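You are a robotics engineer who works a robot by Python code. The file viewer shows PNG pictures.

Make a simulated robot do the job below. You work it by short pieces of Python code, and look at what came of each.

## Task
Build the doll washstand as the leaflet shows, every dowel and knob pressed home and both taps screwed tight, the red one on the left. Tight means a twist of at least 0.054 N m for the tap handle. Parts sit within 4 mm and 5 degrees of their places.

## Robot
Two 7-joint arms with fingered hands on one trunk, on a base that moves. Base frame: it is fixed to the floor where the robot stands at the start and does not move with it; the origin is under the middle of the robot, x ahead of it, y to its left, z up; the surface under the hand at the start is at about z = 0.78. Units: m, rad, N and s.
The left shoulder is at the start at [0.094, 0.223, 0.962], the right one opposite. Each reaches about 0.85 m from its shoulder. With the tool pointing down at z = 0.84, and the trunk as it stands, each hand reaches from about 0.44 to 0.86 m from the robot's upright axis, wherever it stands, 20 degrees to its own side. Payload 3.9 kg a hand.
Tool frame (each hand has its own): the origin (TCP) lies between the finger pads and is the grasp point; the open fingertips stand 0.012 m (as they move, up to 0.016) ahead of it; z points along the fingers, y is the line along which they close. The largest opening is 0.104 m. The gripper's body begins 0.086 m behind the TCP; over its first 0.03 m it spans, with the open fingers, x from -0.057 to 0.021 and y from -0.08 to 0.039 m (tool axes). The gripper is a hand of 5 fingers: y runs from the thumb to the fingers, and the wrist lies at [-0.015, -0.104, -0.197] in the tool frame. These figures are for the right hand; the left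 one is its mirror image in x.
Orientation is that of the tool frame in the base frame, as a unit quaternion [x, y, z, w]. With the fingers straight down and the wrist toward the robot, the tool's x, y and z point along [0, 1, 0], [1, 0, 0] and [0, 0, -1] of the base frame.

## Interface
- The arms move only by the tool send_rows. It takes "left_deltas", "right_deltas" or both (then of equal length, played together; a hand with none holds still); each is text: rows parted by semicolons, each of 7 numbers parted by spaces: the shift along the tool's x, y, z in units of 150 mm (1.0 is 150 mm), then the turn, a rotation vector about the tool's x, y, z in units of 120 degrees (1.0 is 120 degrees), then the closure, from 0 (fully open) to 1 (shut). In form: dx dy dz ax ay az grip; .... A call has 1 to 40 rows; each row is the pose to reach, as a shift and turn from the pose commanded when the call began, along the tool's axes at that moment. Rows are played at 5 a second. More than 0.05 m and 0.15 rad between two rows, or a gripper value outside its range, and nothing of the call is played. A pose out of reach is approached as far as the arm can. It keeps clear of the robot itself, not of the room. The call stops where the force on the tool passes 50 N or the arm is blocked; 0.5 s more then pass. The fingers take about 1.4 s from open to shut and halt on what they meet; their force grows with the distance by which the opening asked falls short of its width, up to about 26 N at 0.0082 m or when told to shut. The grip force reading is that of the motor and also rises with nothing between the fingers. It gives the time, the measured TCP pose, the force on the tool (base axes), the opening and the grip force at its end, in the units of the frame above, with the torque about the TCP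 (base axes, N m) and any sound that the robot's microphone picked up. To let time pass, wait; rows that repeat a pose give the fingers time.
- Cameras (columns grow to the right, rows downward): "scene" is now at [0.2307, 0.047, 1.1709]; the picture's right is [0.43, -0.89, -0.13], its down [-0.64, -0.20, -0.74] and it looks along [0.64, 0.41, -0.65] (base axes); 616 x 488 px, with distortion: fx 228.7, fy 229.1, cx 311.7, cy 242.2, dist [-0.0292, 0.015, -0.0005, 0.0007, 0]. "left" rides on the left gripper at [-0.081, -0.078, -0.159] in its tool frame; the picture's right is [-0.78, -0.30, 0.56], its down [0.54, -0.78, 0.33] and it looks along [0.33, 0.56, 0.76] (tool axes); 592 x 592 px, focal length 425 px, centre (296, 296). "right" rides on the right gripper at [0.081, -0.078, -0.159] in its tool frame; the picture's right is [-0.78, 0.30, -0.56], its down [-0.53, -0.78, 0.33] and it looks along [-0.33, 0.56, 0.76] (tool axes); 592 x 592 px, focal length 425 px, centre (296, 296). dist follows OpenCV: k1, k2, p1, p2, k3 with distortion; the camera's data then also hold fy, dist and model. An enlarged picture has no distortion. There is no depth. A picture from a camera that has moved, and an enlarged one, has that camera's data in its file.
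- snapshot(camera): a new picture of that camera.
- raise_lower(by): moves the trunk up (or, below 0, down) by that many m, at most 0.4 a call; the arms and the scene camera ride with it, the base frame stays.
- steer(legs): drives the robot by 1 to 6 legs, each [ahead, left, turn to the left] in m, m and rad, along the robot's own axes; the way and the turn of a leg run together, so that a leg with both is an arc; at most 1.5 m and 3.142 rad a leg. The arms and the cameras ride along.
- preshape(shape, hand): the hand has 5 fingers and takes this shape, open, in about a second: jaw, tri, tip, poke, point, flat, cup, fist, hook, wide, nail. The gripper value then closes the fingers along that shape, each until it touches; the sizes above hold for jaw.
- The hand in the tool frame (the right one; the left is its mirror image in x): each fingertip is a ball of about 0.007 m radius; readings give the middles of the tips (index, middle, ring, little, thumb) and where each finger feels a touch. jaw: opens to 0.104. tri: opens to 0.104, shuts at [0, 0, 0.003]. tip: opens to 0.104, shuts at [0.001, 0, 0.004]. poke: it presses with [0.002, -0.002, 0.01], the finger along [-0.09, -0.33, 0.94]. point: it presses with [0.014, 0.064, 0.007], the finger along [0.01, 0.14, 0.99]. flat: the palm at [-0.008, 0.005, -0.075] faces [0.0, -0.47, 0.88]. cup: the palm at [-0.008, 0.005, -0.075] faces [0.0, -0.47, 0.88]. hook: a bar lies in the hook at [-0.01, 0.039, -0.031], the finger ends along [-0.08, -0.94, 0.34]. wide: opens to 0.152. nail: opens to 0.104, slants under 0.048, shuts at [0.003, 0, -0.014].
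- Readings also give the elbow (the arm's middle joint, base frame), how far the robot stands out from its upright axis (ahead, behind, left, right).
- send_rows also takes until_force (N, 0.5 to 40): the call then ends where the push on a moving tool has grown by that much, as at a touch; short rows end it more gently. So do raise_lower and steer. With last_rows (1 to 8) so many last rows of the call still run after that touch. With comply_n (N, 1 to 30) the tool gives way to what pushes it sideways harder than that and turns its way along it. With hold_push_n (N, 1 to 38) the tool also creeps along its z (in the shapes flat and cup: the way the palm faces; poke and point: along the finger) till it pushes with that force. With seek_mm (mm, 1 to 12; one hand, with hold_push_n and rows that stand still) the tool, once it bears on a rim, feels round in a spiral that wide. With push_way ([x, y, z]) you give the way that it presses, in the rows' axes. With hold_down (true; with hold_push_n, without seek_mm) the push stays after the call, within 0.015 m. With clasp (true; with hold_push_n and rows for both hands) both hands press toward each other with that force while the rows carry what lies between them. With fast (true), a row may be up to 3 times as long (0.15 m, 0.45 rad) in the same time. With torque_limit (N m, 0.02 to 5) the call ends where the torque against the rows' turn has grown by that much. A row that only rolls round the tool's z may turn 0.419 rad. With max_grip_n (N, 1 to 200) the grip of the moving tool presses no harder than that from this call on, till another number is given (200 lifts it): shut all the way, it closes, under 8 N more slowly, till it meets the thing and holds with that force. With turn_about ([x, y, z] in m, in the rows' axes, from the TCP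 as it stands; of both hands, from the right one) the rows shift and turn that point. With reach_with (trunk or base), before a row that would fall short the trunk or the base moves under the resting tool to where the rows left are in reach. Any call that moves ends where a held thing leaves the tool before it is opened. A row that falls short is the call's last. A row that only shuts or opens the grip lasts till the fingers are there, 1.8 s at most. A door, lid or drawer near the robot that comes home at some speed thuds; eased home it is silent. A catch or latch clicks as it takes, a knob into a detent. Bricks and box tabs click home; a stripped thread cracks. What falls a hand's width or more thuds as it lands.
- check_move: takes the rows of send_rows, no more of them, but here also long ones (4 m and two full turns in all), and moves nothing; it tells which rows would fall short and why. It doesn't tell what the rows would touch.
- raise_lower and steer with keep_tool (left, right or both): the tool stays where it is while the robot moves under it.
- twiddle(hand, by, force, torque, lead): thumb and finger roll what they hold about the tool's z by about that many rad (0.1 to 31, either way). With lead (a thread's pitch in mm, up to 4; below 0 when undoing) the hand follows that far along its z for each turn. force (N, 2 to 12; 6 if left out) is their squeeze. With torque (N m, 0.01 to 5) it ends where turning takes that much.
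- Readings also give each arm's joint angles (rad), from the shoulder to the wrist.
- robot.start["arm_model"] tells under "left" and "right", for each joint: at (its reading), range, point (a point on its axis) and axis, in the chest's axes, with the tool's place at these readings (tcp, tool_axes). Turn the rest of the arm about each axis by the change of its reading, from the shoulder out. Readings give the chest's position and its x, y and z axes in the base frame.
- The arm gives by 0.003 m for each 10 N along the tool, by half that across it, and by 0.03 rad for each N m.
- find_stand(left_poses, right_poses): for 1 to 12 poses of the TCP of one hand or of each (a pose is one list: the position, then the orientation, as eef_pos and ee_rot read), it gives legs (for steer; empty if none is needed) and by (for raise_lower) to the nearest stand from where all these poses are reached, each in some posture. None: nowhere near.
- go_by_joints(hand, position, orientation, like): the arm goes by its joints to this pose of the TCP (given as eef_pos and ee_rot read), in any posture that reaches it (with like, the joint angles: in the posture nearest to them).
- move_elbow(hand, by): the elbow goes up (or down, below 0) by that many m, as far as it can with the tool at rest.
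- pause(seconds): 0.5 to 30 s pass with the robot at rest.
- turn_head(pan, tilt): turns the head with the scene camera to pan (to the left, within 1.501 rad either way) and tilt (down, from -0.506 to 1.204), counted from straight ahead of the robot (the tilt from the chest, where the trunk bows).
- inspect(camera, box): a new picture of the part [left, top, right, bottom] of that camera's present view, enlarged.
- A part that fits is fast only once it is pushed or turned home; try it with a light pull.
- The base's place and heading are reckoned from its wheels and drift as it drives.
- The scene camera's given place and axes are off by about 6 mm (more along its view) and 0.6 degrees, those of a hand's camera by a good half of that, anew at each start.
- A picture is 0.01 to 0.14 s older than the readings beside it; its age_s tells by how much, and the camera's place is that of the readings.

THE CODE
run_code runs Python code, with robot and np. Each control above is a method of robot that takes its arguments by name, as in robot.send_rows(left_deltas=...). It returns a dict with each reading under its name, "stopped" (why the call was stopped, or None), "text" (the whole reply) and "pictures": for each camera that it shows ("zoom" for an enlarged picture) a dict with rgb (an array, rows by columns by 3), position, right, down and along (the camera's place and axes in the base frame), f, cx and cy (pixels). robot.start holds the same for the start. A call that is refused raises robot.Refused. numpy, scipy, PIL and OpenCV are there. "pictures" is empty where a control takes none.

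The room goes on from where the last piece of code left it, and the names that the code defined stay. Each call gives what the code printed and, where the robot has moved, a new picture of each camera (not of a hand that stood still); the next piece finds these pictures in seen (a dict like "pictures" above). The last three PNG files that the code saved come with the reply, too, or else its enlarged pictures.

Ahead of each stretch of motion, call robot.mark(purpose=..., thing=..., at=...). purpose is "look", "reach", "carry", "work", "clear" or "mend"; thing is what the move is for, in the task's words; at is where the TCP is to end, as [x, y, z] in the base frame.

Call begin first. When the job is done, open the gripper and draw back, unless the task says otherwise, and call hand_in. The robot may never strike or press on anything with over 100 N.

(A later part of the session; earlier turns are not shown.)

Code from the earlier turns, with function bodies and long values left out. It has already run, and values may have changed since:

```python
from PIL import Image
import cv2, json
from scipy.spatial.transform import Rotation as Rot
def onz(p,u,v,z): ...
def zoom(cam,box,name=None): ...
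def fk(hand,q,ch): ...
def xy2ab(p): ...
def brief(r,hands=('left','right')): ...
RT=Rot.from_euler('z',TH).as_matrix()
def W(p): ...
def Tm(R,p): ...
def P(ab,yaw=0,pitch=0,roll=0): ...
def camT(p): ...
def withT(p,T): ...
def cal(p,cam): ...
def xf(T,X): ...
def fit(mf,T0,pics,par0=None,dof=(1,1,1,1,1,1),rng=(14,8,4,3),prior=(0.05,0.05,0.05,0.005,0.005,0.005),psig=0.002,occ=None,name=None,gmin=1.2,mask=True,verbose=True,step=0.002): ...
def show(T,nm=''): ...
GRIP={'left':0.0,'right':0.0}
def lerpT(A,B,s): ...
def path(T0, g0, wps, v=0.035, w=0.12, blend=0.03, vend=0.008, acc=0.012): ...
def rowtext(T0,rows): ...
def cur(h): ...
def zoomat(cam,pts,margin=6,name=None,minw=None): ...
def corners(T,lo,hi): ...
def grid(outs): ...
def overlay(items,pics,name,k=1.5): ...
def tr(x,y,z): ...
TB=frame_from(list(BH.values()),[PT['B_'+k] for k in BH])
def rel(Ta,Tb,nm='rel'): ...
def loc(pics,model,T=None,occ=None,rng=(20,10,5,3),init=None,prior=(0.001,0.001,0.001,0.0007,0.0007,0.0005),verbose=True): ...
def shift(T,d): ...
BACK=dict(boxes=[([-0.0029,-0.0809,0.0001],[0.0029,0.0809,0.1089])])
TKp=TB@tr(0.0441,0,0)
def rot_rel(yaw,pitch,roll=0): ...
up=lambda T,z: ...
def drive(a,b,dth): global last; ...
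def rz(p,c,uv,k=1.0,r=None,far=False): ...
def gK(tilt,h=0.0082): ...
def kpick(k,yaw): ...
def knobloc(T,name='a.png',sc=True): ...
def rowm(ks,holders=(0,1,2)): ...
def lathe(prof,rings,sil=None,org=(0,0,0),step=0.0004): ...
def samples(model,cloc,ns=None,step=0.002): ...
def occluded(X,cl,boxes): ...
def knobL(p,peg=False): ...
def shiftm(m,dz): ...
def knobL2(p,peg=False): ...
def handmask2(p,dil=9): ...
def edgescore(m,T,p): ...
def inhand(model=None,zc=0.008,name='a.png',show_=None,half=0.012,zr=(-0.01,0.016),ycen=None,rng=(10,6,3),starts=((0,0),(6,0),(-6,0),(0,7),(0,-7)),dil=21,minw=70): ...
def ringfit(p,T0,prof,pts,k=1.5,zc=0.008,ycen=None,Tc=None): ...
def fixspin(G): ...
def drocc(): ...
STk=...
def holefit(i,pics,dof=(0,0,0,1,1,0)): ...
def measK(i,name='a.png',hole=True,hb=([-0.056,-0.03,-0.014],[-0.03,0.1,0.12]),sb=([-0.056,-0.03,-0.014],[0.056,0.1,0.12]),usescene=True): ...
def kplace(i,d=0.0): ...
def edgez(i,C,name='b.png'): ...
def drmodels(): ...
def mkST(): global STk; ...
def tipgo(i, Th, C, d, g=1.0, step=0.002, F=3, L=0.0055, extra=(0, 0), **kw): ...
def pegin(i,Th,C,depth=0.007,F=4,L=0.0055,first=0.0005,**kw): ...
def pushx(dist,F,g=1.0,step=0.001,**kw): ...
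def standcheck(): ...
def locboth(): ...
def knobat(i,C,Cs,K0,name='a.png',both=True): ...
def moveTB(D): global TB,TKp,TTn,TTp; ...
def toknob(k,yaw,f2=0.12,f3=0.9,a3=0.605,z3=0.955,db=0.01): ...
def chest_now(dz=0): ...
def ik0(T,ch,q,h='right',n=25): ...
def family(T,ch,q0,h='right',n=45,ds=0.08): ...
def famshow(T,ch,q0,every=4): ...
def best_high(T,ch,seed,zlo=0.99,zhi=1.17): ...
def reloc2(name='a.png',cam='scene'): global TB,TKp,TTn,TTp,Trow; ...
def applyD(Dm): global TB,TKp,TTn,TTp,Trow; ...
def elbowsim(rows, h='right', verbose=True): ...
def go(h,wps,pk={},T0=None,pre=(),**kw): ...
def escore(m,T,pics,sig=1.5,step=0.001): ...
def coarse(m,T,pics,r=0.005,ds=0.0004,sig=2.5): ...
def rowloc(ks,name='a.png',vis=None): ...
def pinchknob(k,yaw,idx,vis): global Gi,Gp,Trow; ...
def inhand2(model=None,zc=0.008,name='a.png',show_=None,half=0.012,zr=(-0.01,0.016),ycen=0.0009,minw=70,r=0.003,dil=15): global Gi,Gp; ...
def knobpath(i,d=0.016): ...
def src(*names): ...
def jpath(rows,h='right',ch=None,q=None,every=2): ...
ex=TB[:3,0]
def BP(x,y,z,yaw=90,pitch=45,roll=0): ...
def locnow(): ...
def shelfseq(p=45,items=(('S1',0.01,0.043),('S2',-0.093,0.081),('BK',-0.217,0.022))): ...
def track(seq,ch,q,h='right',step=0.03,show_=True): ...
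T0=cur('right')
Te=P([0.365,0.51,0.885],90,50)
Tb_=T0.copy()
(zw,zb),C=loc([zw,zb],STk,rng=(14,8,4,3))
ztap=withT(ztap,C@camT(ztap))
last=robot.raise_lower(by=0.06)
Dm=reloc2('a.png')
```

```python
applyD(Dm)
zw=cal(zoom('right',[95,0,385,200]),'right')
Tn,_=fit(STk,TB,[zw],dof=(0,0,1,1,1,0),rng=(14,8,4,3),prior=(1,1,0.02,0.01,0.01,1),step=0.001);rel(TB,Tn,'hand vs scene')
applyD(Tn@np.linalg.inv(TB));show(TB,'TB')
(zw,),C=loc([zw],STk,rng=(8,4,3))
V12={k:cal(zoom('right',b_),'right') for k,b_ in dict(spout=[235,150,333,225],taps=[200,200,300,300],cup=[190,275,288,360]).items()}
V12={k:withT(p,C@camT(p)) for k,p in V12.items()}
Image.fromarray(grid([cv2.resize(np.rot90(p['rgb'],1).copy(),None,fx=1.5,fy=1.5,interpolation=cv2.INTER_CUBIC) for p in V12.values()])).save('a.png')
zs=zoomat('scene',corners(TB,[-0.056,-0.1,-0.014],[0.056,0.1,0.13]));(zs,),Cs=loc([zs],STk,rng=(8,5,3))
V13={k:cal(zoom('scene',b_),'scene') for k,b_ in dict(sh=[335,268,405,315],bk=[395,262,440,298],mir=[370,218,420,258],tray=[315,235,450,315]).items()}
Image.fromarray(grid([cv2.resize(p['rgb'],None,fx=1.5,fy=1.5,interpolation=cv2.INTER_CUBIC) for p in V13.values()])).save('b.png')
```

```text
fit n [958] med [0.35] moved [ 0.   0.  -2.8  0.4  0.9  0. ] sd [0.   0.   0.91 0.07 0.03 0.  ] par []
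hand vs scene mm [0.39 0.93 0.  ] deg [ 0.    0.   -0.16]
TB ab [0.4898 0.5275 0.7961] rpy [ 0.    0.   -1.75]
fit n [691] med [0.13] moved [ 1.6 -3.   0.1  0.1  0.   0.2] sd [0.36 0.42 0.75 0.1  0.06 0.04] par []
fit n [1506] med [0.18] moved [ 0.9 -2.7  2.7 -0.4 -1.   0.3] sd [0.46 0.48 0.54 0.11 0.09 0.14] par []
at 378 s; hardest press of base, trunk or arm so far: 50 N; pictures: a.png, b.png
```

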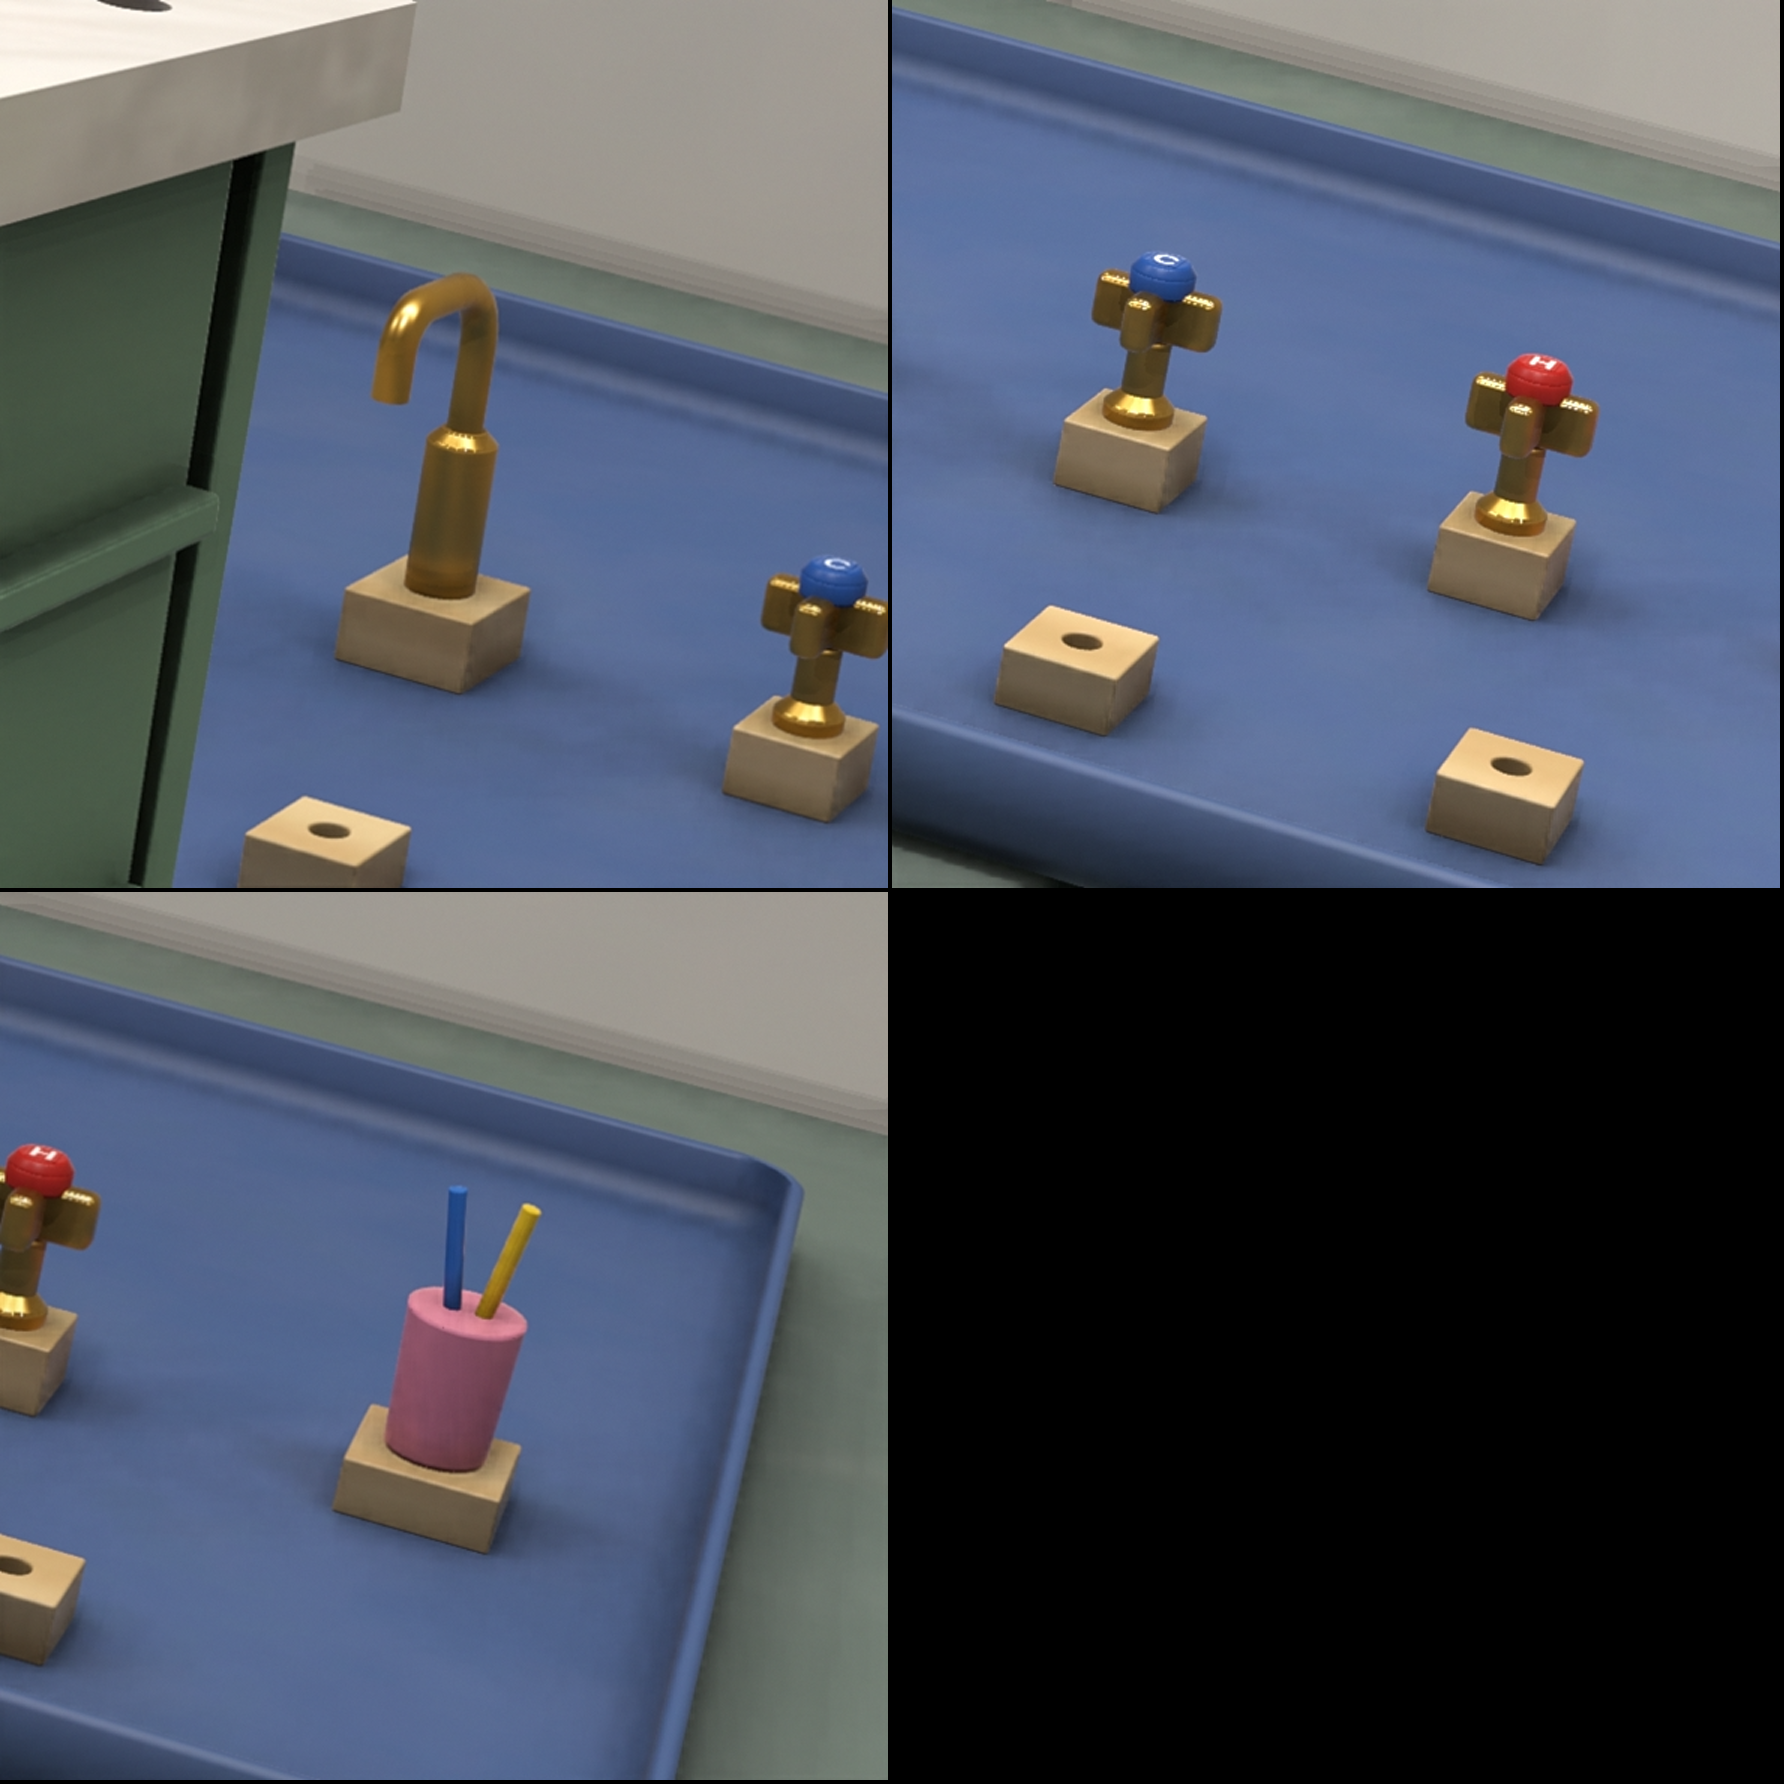

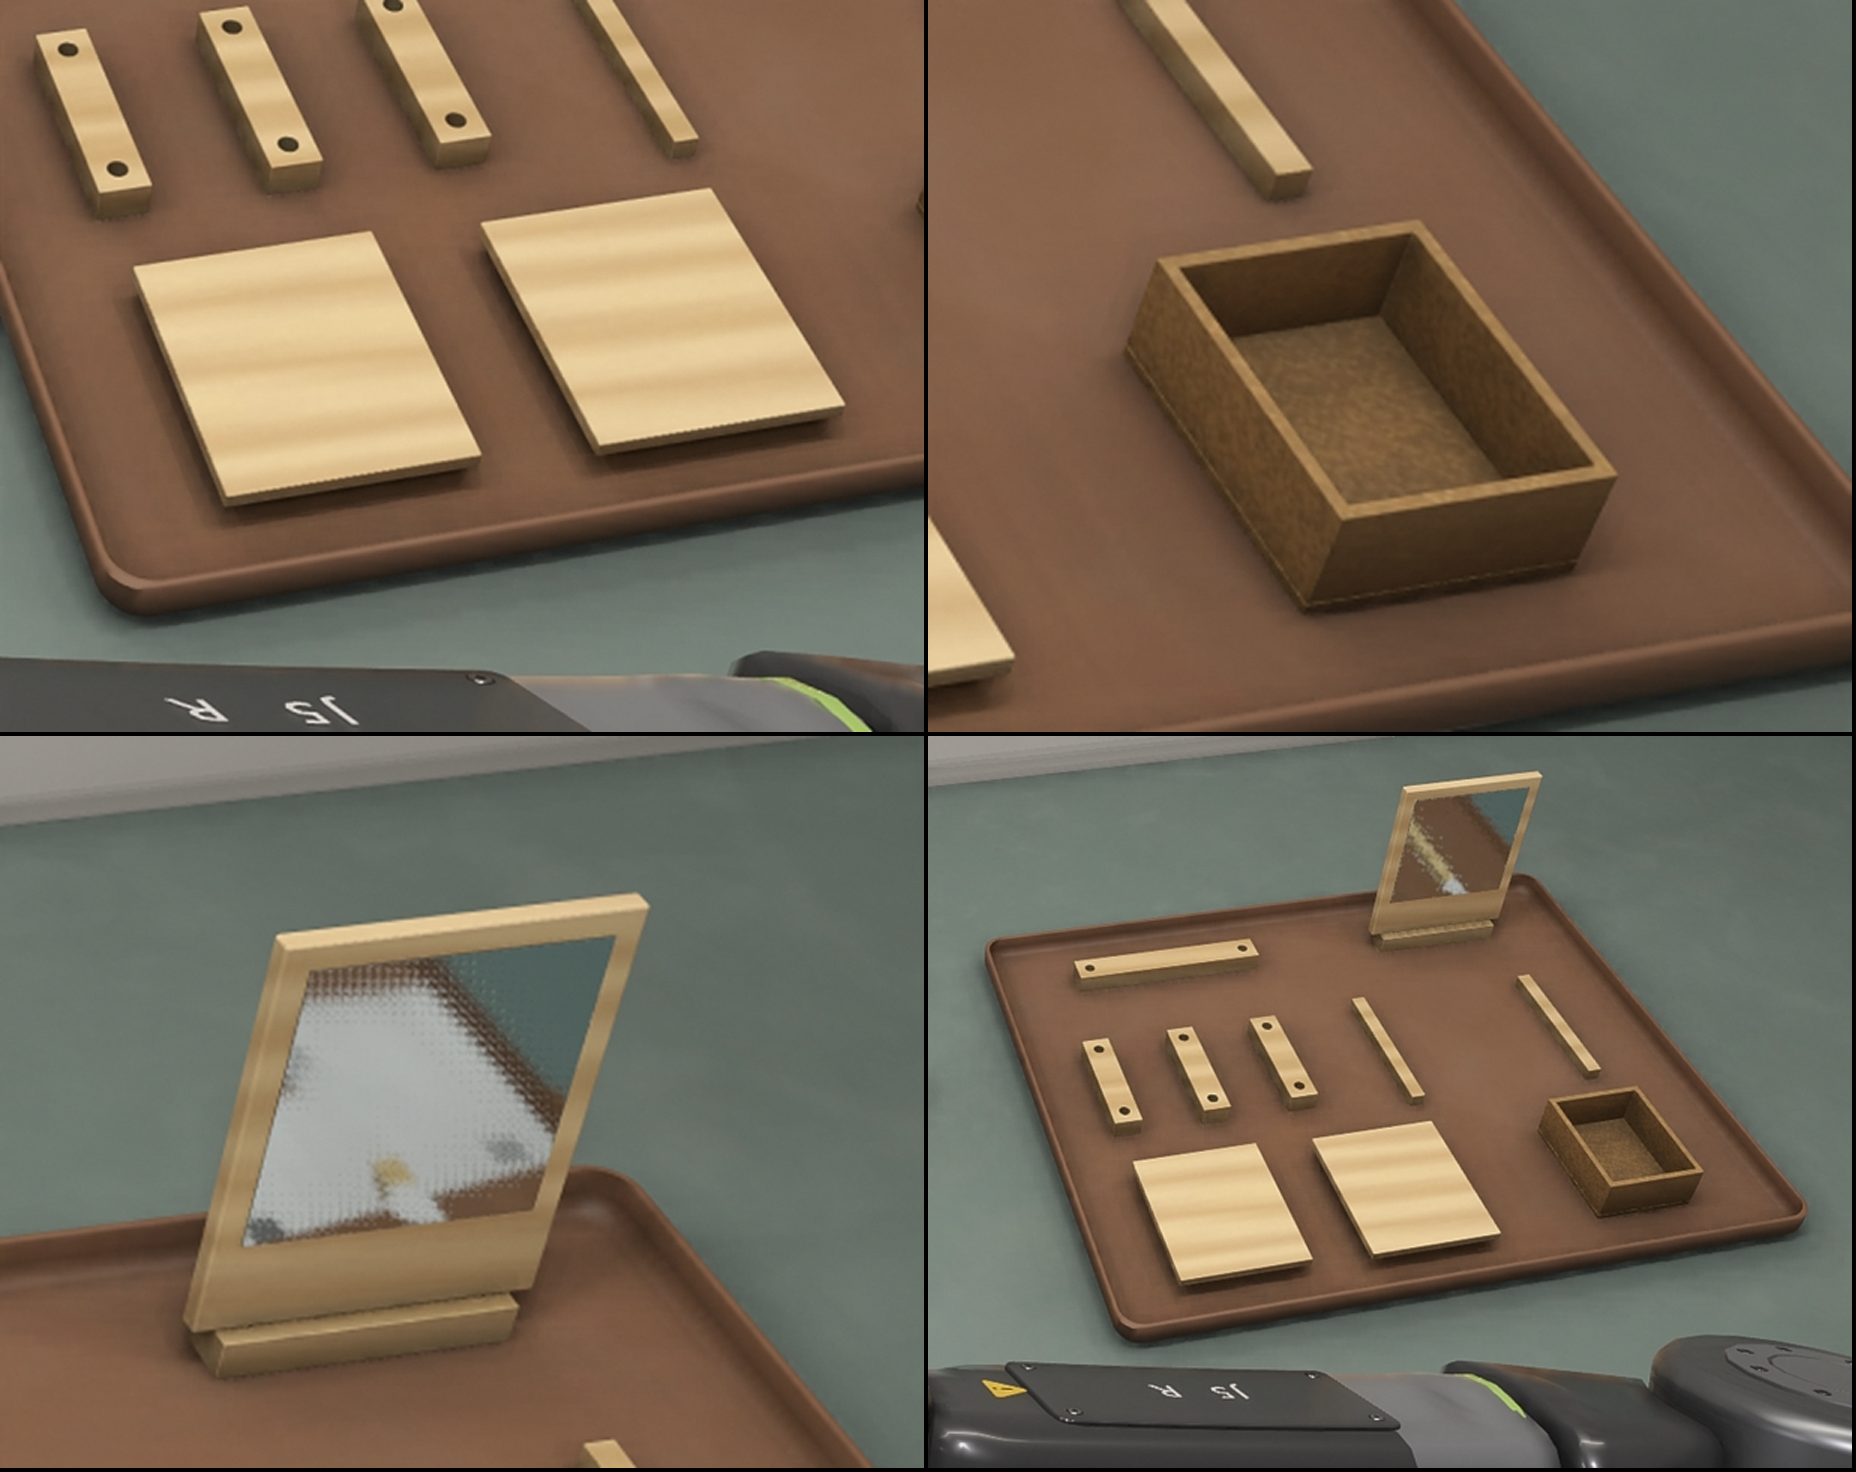

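```python
px=lambda u,v,x0=0,y0=0,k=1.5:((u-x0+0.5)/k-0.5,(v-y0+0.5)/k-0.5)
p=V13['sh']
for nm,cs in dict(s1=[(135,267),(372,232),(480,455),(226,498)],s2=[(482,223),(710,188),(843,405),(599,445)]).items():
    X=np.array([xy2ab(onz(p,*px(*c),0.7935)) for c in cs]);print(nm,X[:,:2].round(4).tolist(),'sides',np.linalg.norm(X-np.roll(X,-1,0),axis=1).round(4),'centre',X.mean(0).round(4))
print('rim front',[xy2ab(onz(p,*px(*c),0.795)).round(4) for c in[(300,566),(800,474)]],'left',[xy2ab(onz(p,*px(*c),0.795)).round(4) for c in[(30,350),(90,530)]])
p=V13['bk']
X=np.array([xy2ab(onz(p,*px(*c,928,0),0.812)) for c in[(1159,260),(1419,221),(1616,475),(1341,518)]]);print('bk',X[:,:2].round(4).tolist(),np.linalg.norm(X-np.roll(X,-1,0),axis=1).round(4),X.mean(0).round(4))
print([xy2ab(onz(p,*px(*c,928,0),0.785)).round(4) for c in[(1127,356),(1305,611),(1576,570)]])
def boxm(L,Wd,Hh): return dict(boxes=[([-L/2,-Wd/2,-Hh],[L/2,Wd/2,0])])
TS={}
for nm,c0 in dict(s1=(0.528,0.006),s2=(0.524,-0.097)).items():
    pass
```

```text
s1 [[0.5621, 0.0356], [0.5612, -0.0348], [0.4815, -0.0335], [0.4816, 0.0371]] sides [0.0704 0.0798 0.0706 0.0805] centre [0.5216 0.0011 0.7935]
s2 [[0.5582, -0.067], [0.5578, -0.1372], [0.4777, -0.136], [0.4783, -0.0658]] sides [0.0703 0.0802 0.0702 0.0799] centre [ 0.518  -0.1015  0.7935]
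rim front [array([0.4568, 0.0262, 0.795 ]), array([ 0.458 , -0.1127,  0.795 ])] left [array([0.538 , 0.0736, 0.795 ]), array([0.478 , 0.0754, 0.795 ])]
bk [[0.5443, -0.1967], [0.5438, -0.2498], [0.4806, -0.249], [0.4813, -0.1958]] [0.0531 0.0632 0.0532 0.063 ] [ 0.5125 -0.2228  0.812 ]
[array([ 0.5449, -0.1981,  0.785 ]), array([ 0.4825, -0.1979,  0.785 ]), array([ 0.4813, -0.2511,  0.785 ])]
at 378 s; hardest press of base, trunk or arm so far: 50 N; pictures: none, as the robot has not moved
```

```python
print(last['right_fingertips'])
def Tab(a,b,z,yaw=0): return Tm(RT@Rot.from_euler('z',yaw,degrees=True).as_matrix(),W([a,b,z]))
SH=dict(boxes=[([0,-0.0352,-0.004],[0.080,0.0352,0])])   # origin: middle of the top front edge
TS={1:Tab(0.4816,0.0018,0.7935,-0.9),2:Tab(0.478,-0.1009,0.7935,-0.9)}
def gS(p=45,x=0.010,z=-0.001,tip=np.array([0.002,0,0.004])):
    R=rot_rel(90,p);return Tm(R,np.array([x,0,z])-R@tip)
Tg=TS[1]@gS();show(Tg)
Th_=shift(Tg,[-0.008,0,0.025]);T0=cur('right')
wps=[(P([0.45,0.13,0.875],90,46),0.25),(Th_,0.15,0.035)]
rows=path(T0,GRIP['right'],wps,v=0.042,blend=0.04);print(len(rows));jpath(rows)
print(robot.check_move(right_deltas=rowtext(T0,rows))['text'])
```

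```text
[[0.0004, 0.0331, 0.0041], [-0.0099, -0.0047, -0.0472], [-0.0242, -0.0073, -0.0547], [-0.0358, -0.0085, -0.0606], [-0.0003, -0.0341, 0.0038]]
 ab [0.4902 0.0017 0.7967] rpy [180.   45.  179.1]
11
0 tcp [0.413 0.278 0.94 ] q [ 0.85  0.46 -1.26  2.08  0.03 -1.37  0.03] m 0.43 j4 elbow [ 0.203 -0.05   1.015]
2 tcp [0.426 0.226 0.917] q [ 0.84  0.71 -1.25  2.1   0.18 -1.02 -0.06] m 0.41 j4 elbow [ 0.174 -0.123  1.041]
4 tcp [0.444 0.155 0.886] q [ 0.92  0.98 -1.36  1.98  0.51 -0.51 -0.34] m 0.54 j4 elbow [ 0.141 -0.187  1.094]
6 tcp [0.459 0.093 0.86 ] q [ 1.16  1.08 -1.7   1.81  0.92 -0.17 -0.7 ] m 0.71 j4 elbow [ 0.138 -0.206  1.141]
8 tcp [0.474 0.035 0.835] q [ 1.59  1.01 -2.36  1.64  1.14  0.2  -0.72] m 0.20 j3 elbow [ 0.17  -0.193  1.2  ]
10 tcp [0.482 0.002 0.822] q [ 1.64  0.96 -2.52  1.53  1.05  0.35 -0.58] m 0.05 j3 elbow [ 0.18  -0.185  1.207]
every row is in reach
right fingertips at the last pose, as now bent (base frame): [[0.461, 0.154, 0.819], [0.44, 0.111, 0.861], [0.447, 0.109, 0.878], [0.451, 0.108, 0.89], [0.476, 0.089, 0.819]]
at 378 s; hardest press of base, trunk or arm so far: 50 N; pictures: scene
```

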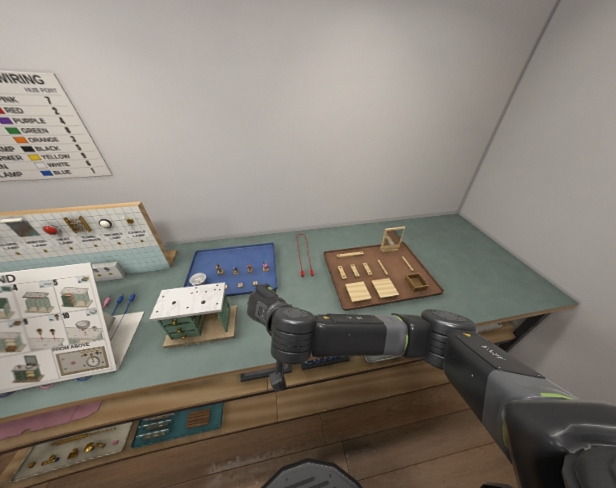

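```python
def jarc(Tend,qseed,T0=None,h='right',n=8,ch=None,q0=None):
    ch=ch or chest_now();q0=np.array(last[h+'_joint angles']) if q0 is None else q0;T0=cur(h) if T0 is None else T0
    q1,_,_=ik0(Tend,ch,qseed,h,80);F=lambda q:Tm(*fk(h,q,ch)[1::-1])
    E0=T0@np.linalg.inv(F(q0));out=[]
    for i in range(1,n+1):
        s=i/n;out.append(lerpT(E0,np.eye(4),s)@F(q0+(q1-q0)*s))
    out[-1]=Tend;return out,q1
Ts_,q1=jarc(Th_,[1.2,1.12,-1.8,1.55,0,0.23,0.15]);print(q1.round(2))
for T in Ts_: show(T)
wps=[(T,0.5-0.35*(i+1)/8) for i,T in enumerate(Ts_)]
rows=path(T0,GRIP['right'],wps,v=0.04,blend=0.01);print(len(rows));jpath(rows,every=1)
```

```text
[ 1.27  1.11 -1.93  1.53 -0.01  0.21  0.26]
 ab [0.4365 0.2796 0.9255] rpy [-179.94   52.96  157.45]
 ab [0.4598 0.2613 0.9053] rpy [-179.51   54.56  162.14]
 ab [0.4792 0.2345 0.8852] rpy [-178.53   55.13  166.97]
 ab [0.4937 0.1994 0.8664] rpy [-177.51   54.67  171.44]
 ab [0.5023 0.1569 0.8498] rpy [-176.92   53.29  175.08]
 ab [0.5038 0.1086 0.8365] rpy [-177.07   51.12  177.6 ]
 ab [0.4973 0.0561 0.827 ] rpy [-178.1    48.31  178.92]
 ab [0.4822 0.0017 0.8217] rpy [180.   45.  179.1]
12
0 tcp [0.42  0.286 0.938] q [ 0.85  0.43 -1.27  2.04 -0.   -1.36  0.03] m 0.47 j4 elbow [ 0.205 -0.041  1.013]
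1 tcp [0.437 0.279 0.925] q [ 0.85  0.48 -1.29  2.   -0.01 -1.22  0.01] m 0.51 j4 elbow [ 0.201 -0.056  1.017]
2 tcp [0.458 0.262 0.906] q [ 0.85  0.55 -1.3   1.94  0.   -1.04 -0.02] m 0.58 j4 elbow [ 0.194 -0.078  1.023]
3 tcp [0.477 0.237 0.887] q [ 0.85  0.64 -1.31  1.87  0.03 -0.84 -0.06] m 0.64 j4 elbow [ 0.185 -0.102  1.033]
4 tcp [0.491 0.207 0.87 ] q [ 0.86  0.72 -1.34  1.82  0.09 -0.67 -0.1 ] m 0.70 j4 elbow [ 0.176 -0.125  1.046]
5 tcp [0.499 0.174 0.856] q [ 0.89  0.8  -1.37  1.76  0.17 -0.51 -0.15] m 0.75 j4 elbow [ 0.168 -0.145  1.062]
6 tcp [0.503 0.139 0.845] q [ 0.94  0.88 -1.45  1.71  0.26 -0.35 -0.2 ] m 0.80 j4 elbow [ 0.162 -0.164  1.08 ]
7 tcp [0.503 0.103 0.836] q [ 1.02  0.95 -1.57  1.66  0.38 -0.2  -0.26] m 0.85 j4 elbow [ 0.157 -0.179  1.103]
8 tcp [0.499 0.067 0.829] q [ 1.16  1.01 -1.77  1.61  0.5  -0.05 -0.3 ] m 0.80 j3 elbow [ 0.156 -0.191  1.131]
9 tcp [0.492 0.036 0.825] q [ 1.31  1.04 -1.99  1.57  0.57  0.09 -0.29] m 0.58 j3 elbow [ 0.156 -0.198  1.157]
10 tcp [0.486 0.014 0.823] q [ 1.41  1.05 -2.13  1.55  0.56  0.18 -0.24] m 0.43 j3 elbow [ 0.155 -0.201  1.172]
11 tcp [0.482 0.002 0.822] q [ 1.45  1.06 -2.2   1.53  0.55  0.23 -0.2 ] m 0.37 j3 elbow [ 0.154 -0.203  1.178]
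at 378 s; hardest press of base, trunk or arm so far: 50 N; pictures: none, as the robot has not moved
```

```python
r=go('right',wps,T0=T0,pk=dict(v=0.04,blend=0.01));print(r['right_fingertips'])
def shz(T,cam,m=8): return zoomat(cam,corners(T,[0,-0.04,-0.008],[0.08,0.04,0.002]),margin=m)
z1=handmask2(shz(TS[1],'right'),11);z2=handmask2(shz(TS[2],'right'),11)
overlay([(TS[1],SH),(TS[2],SH)],[z1,z2,V13['sh']],'a.png',k=1.5)
```

```text
elbow z 1.01 1.02 1.05 1.08 1.13 1.17 1.18 | least margin 0.37 j3
t 381.4 stopped: None base [-0.1288, 0.2671, 0.305]
right pos [0.4664, 0.1189, 0.821] ab [ 0.4813 -0.0002  0.821 ] q [-0.107, 0.918, 0.047, 0.379] F [0.2, 0.1, 0.9] M [-0.02, 0.03, 0.04] open 0.0885 gf 0.0 j [1.438, 1.068, -2.183, 1.525, 0.524, 0.241, -0.185]
  > right joints allow a turn about the tool's z of: [0.698, -3.491]
  > hardest press of base, trunk or arm so far: 50 N
  > stops so far: 1
   rows 12 err mm [-0.2 -1.9 -3. ] mrad [-1.  1.  5.]
elbow [ 0.1506 -0.2037  1.1768]
[[-0.0007, 0.051, 0.0031], [-0.0099, -0.0047, -0.0472], [-0.0242, -0.0073, -0.0547], [-0.0358, -0.0085, -0.0606], [0.0002, -0.0522, 0.0034]]
at 381 s; hardest press of base, trunk or arm so far: 50 N; pictures: scene, right, a.png
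```

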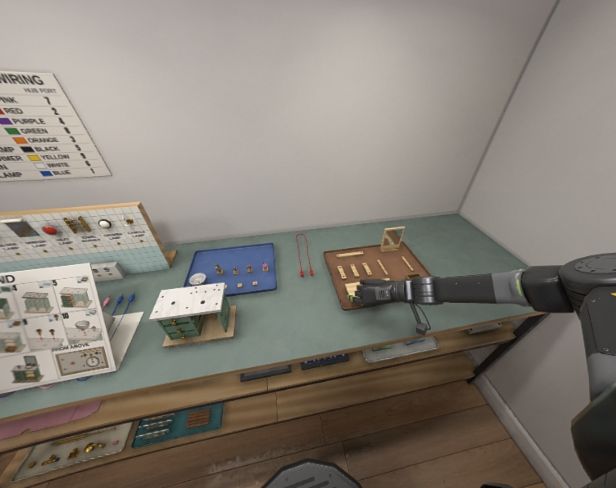

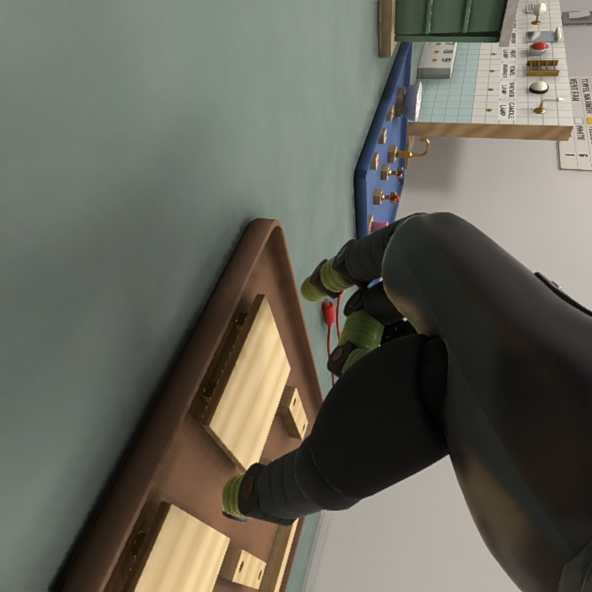

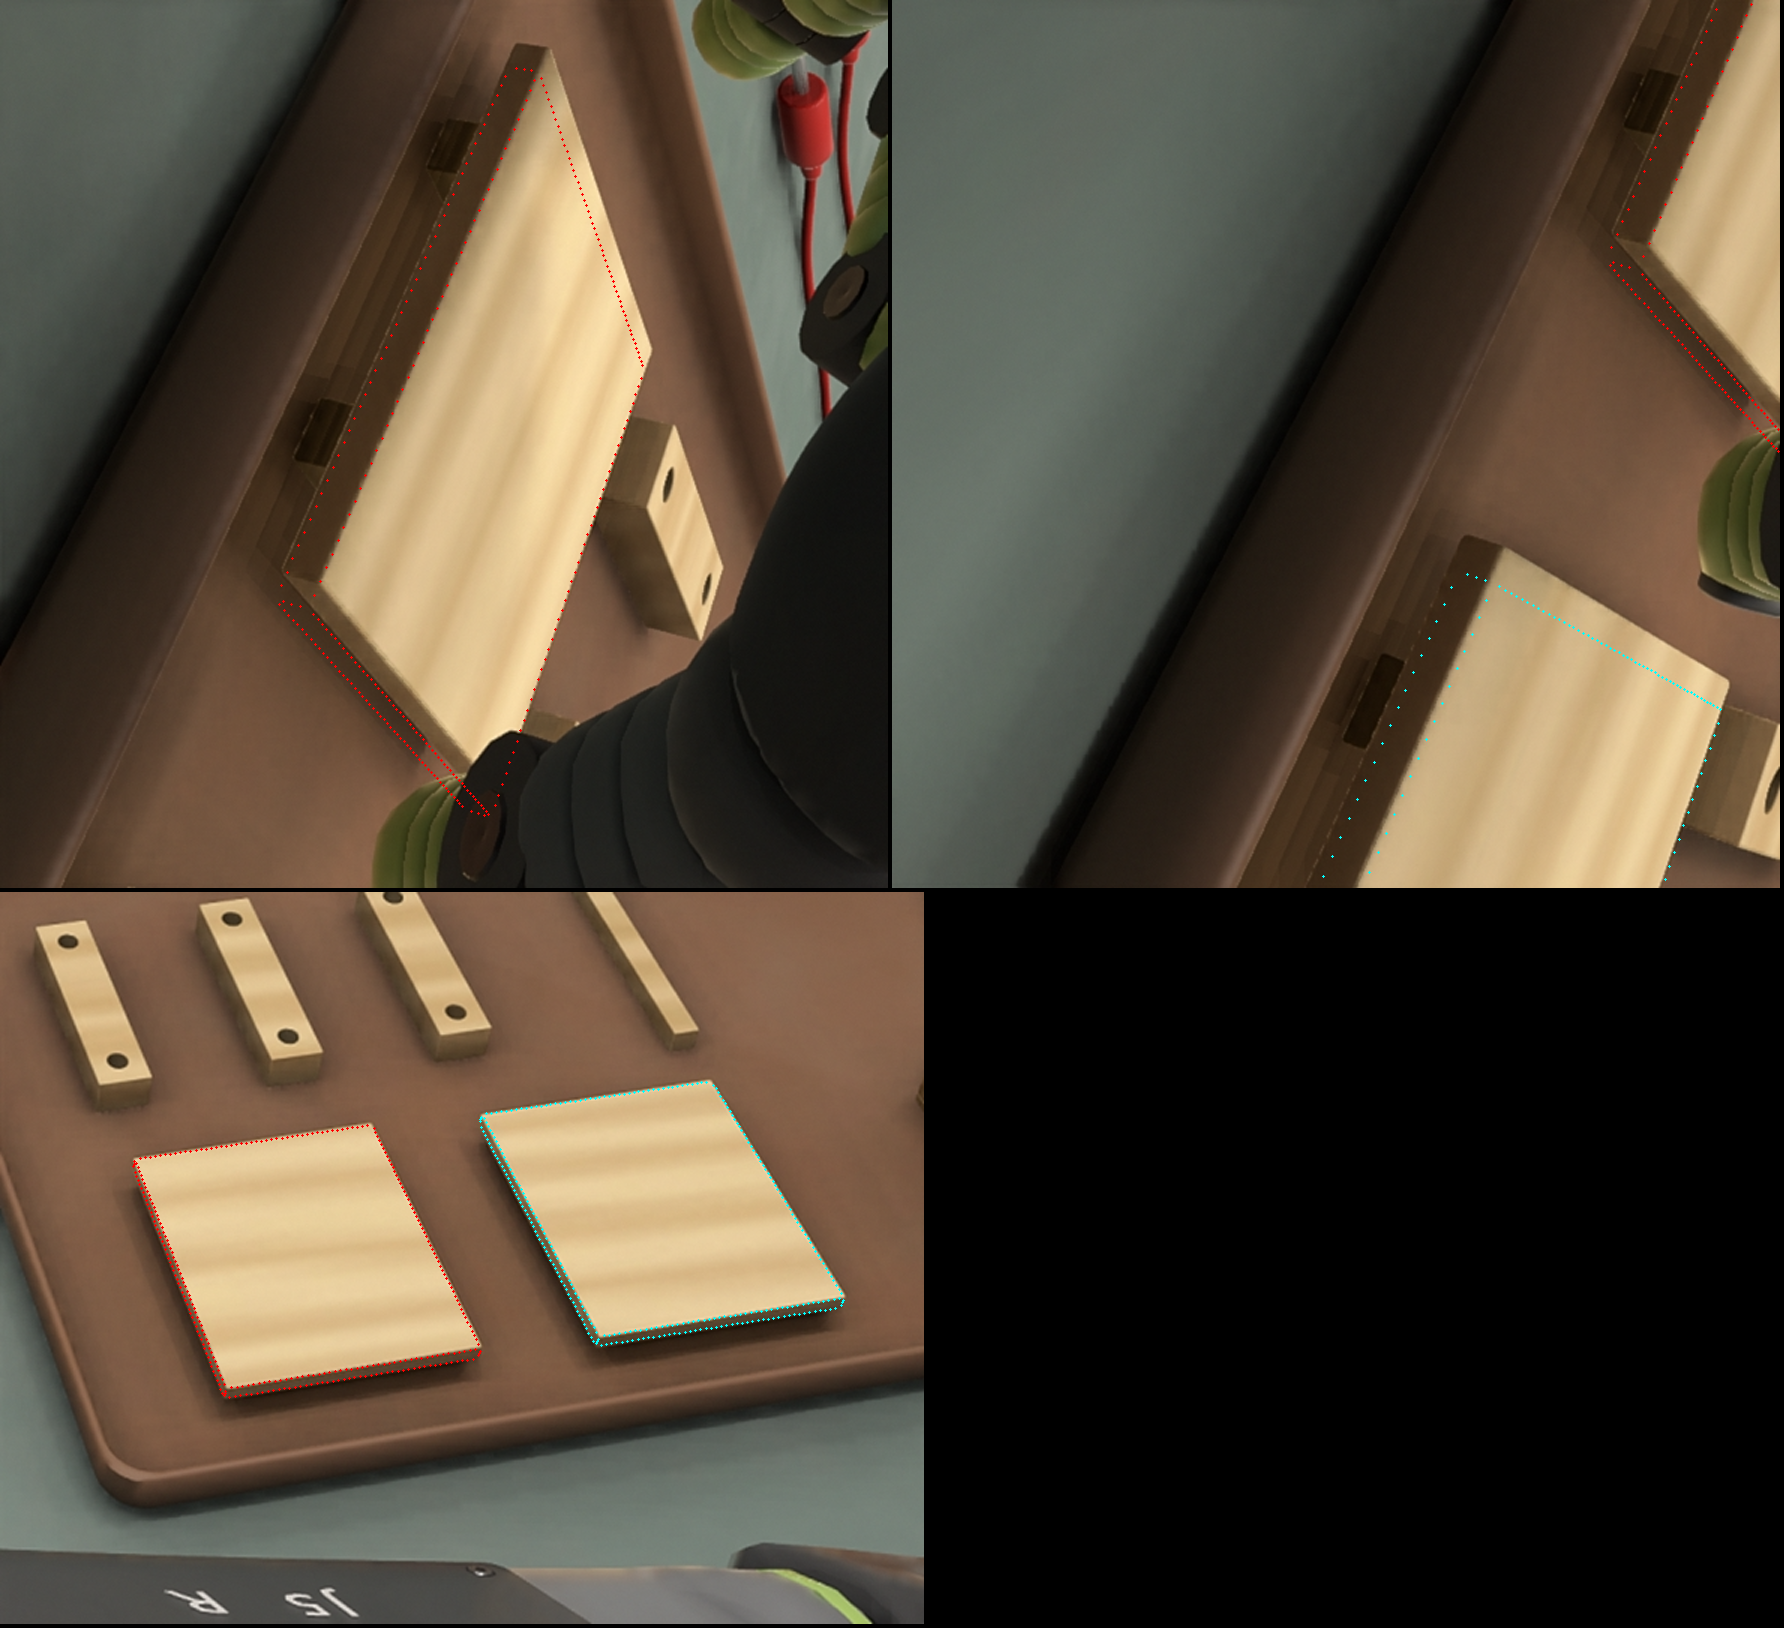

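```python
mf=lambda q:dict(boxes=[([0,-q[0]/2,-q[1]],[0.080,q[0]/2,0])])
T,par=fit(mf,TS[1]@tr(0,0.003,0),[z1],par0=[0.0704,0.004],dof=(0,0,1,1,1,1),rng=(16,8,4,3),step=0.001,psig=0.0005,gmin=0.8);show(T,'s1')
d=T[:3,3]-TS[1][:3,3];TS[1]=T;TS[2]=shift(TS[2],RT.T@d) if False else Tm(TS[2][:3,:3],TS[2][:3,3]+d)
SH=mf(par);overlay([(TS[1],SH),(TS[2],SH)],[z1,z2],'a.png',k=1.4)
V14={k:cal(zoom('right',b_),'right') for k,b_ in dict(spout=[355,115,450,215],basin=[360,55,455,150]).items()}
Image.fromarray(grid([cv2.resize(np.rot90(p['rgb'],1).copy(),None,fx=1.5,fy=1.5,interpolation=cv2.INTER_CUBIC) for p in V14.values()])).save('b.png')
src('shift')
```

```text
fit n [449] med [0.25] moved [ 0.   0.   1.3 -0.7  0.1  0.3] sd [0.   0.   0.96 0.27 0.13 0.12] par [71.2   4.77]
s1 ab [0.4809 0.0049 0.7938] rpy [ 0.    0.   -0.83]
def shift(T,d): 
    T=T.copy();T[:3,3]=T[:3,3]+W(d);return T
at 381 s; hardest press of base, trunk or arm so far: 50 N; pictures: a.png, b.png
```

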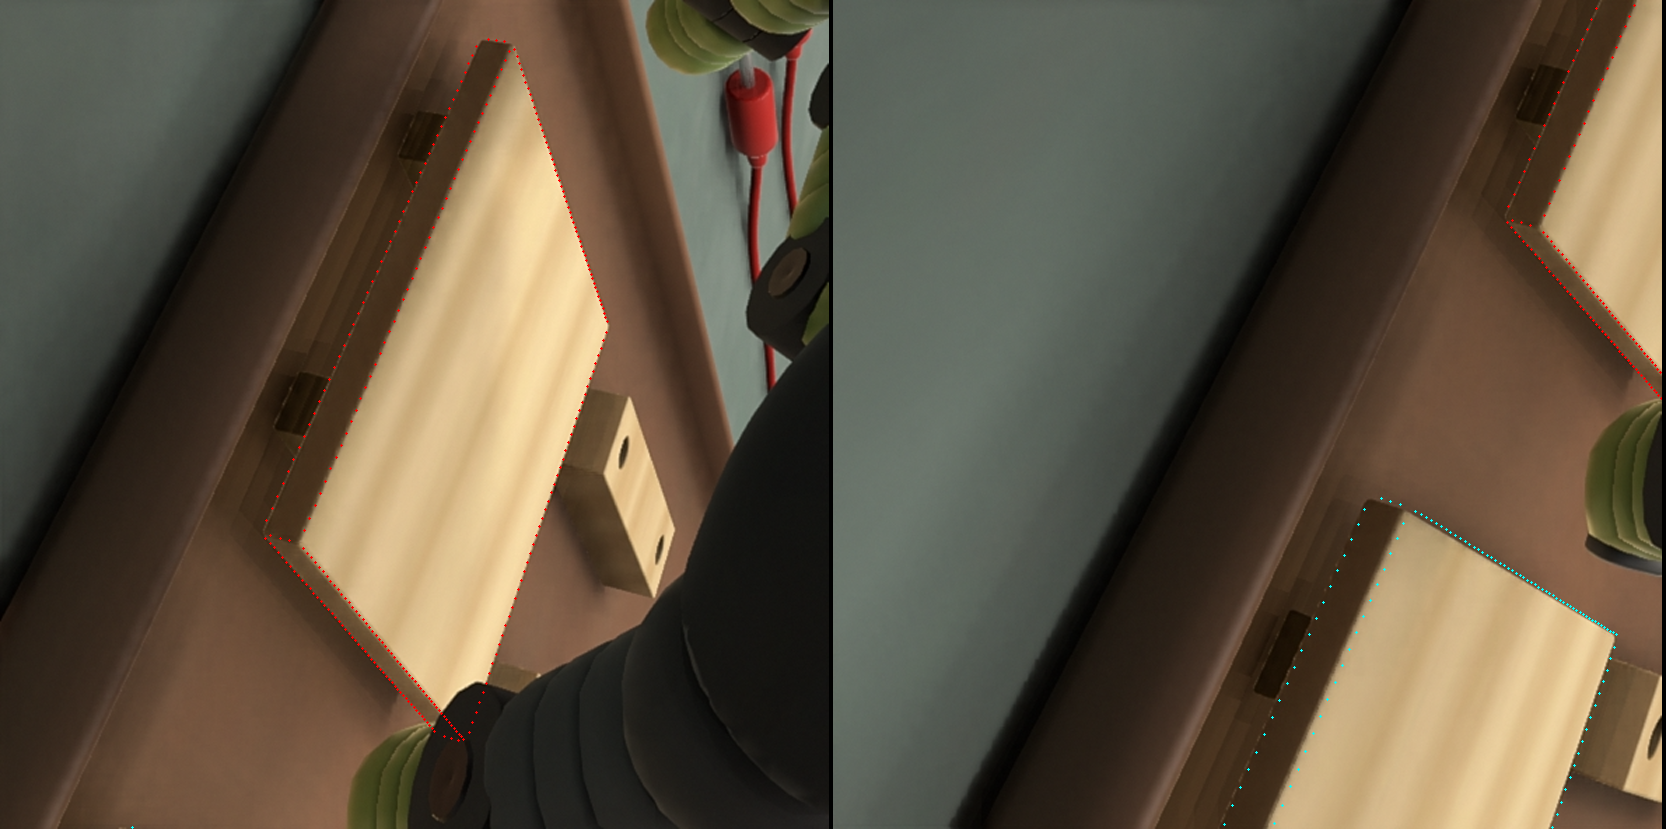

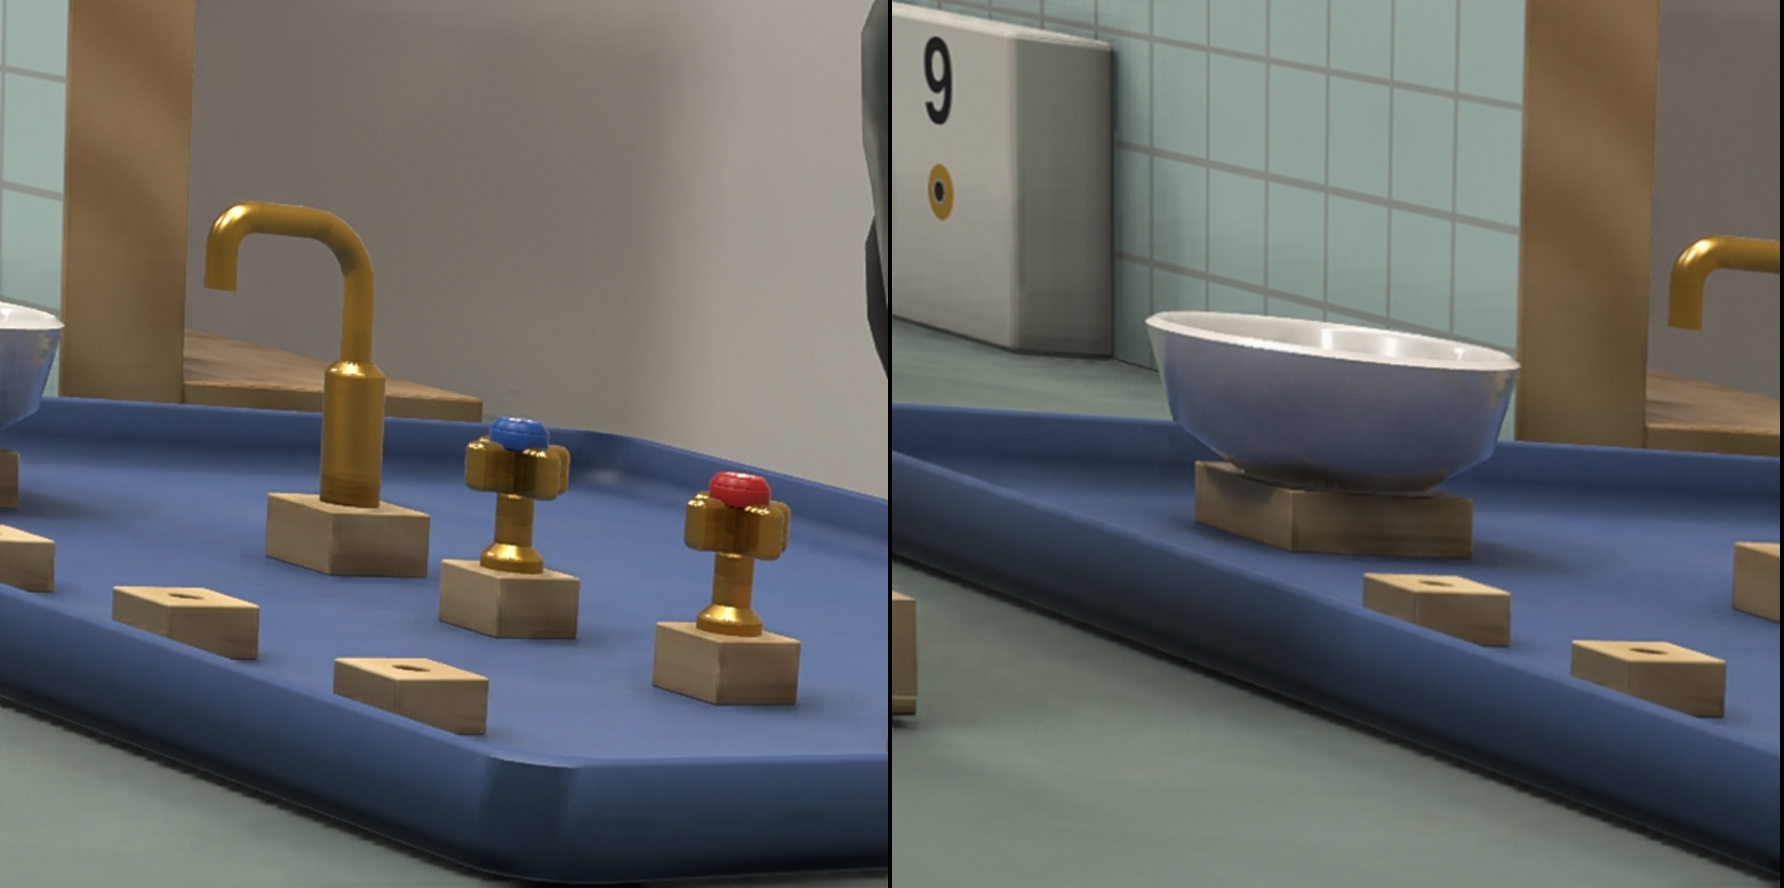

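```python
SH=mf([0.0706,0.0049])
T,_=fit(SH,TS[1],[z1],dof=(0,0,1,1,1,1),rng=(6,4,3),step=0.001,gmin=0.8);show(T,'s1');TS[1]=T
TIPS=np.array([0,-0.0005,0.0035])
def gS(p=45,x=0.010,z=-0.001,tip=TIPS):
    R=rot_rel(90,p);return Tm(R,np.array([x,0,z])-R@tip)
Tg=TS[1]@gS();T0=cur('right');Tg=Tm(T0[:3,:3],xf(Tg,TIPS[None])[0]-T0[:3,:3]@TIPS)
r=go('right',[(up(Tg,0.012),0.16,0.008),(Tg,0.17,0.004)],T0=T0,pk=dict(blend=0.004,vend=0.003),until_force=2,max_grip_n=9)
z1=handmask2(shz(TS[1],'right'),11);T,_=fit(SH,TS[1],[z1],dof=(0,0,1,1,1,1),rng=(12,6,4,3),step=0.001,gmin=0.8);show(T,'s1');TS[1]=T
tips=np.array(r['right_fingertips'])[[0,4]];print('balls in shelf frame',(xf(np.linalg.inv(T)@cur('right'),tips)*1000).round(1))
overlay([(T,SH)],[z1],'a.png',k=1.5)
```

```text
fit n [446] med [0.38] moved [ 0.   0.   0.6 -0.8 -0.5  0.4] sd [0.   0.   1.01 0.13 0.06 0.06] par []
s1 ab [0.4801 0.0045 0.7943] rpy [ 0.    0.   -0.79]
elbow z 1.17 1.16 1.16 1.16 | least margin 0.41 j3
t 383.6 stopped: None base [-0.1288, 0.2671, 0.305]
right pos [0.4697, 0.1264, 0.7984] ab [0.4864 0.0063 0.7984] q [-0.107, 0.918, 0.046, 0.379] F [-0.1, -0.7, 0.2] M [-0.05, 0.0, 0.0] open 0.0869 gf 0.0 j [1.335, 1.026, -2.108, 1.459, 0.545, 0.25, -0.227]
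  > right joints allow a turn about the tool's z of: [3.665, -3.665]
  > hardest press of base, trunk or arm so far: 50 N
  > stops so far: 1
   rows 5 err mm [-2.1  1.9  3.8] mrad [-1. -0. -2.]
elbow [ 0.1586 -0.1941  1.1559]
fit n [313] med [0.68] moved [  0.    0.  -17.2  -8.7  -1.    1.9] sd [0.   0.   2.5  0.31 0.1  0.11] par []
s1 ab [0.4714 0.0036 0.7962] rpy [ 0.    0.   -1.78]
balls in shelf frame [[ 15.9  54.7   1.9]
 [ 17.  -47.3   1.1]]
at 384 s; hardest press of base, trunk or arm so far: 50 N; pictures: scene, right, a.png
```

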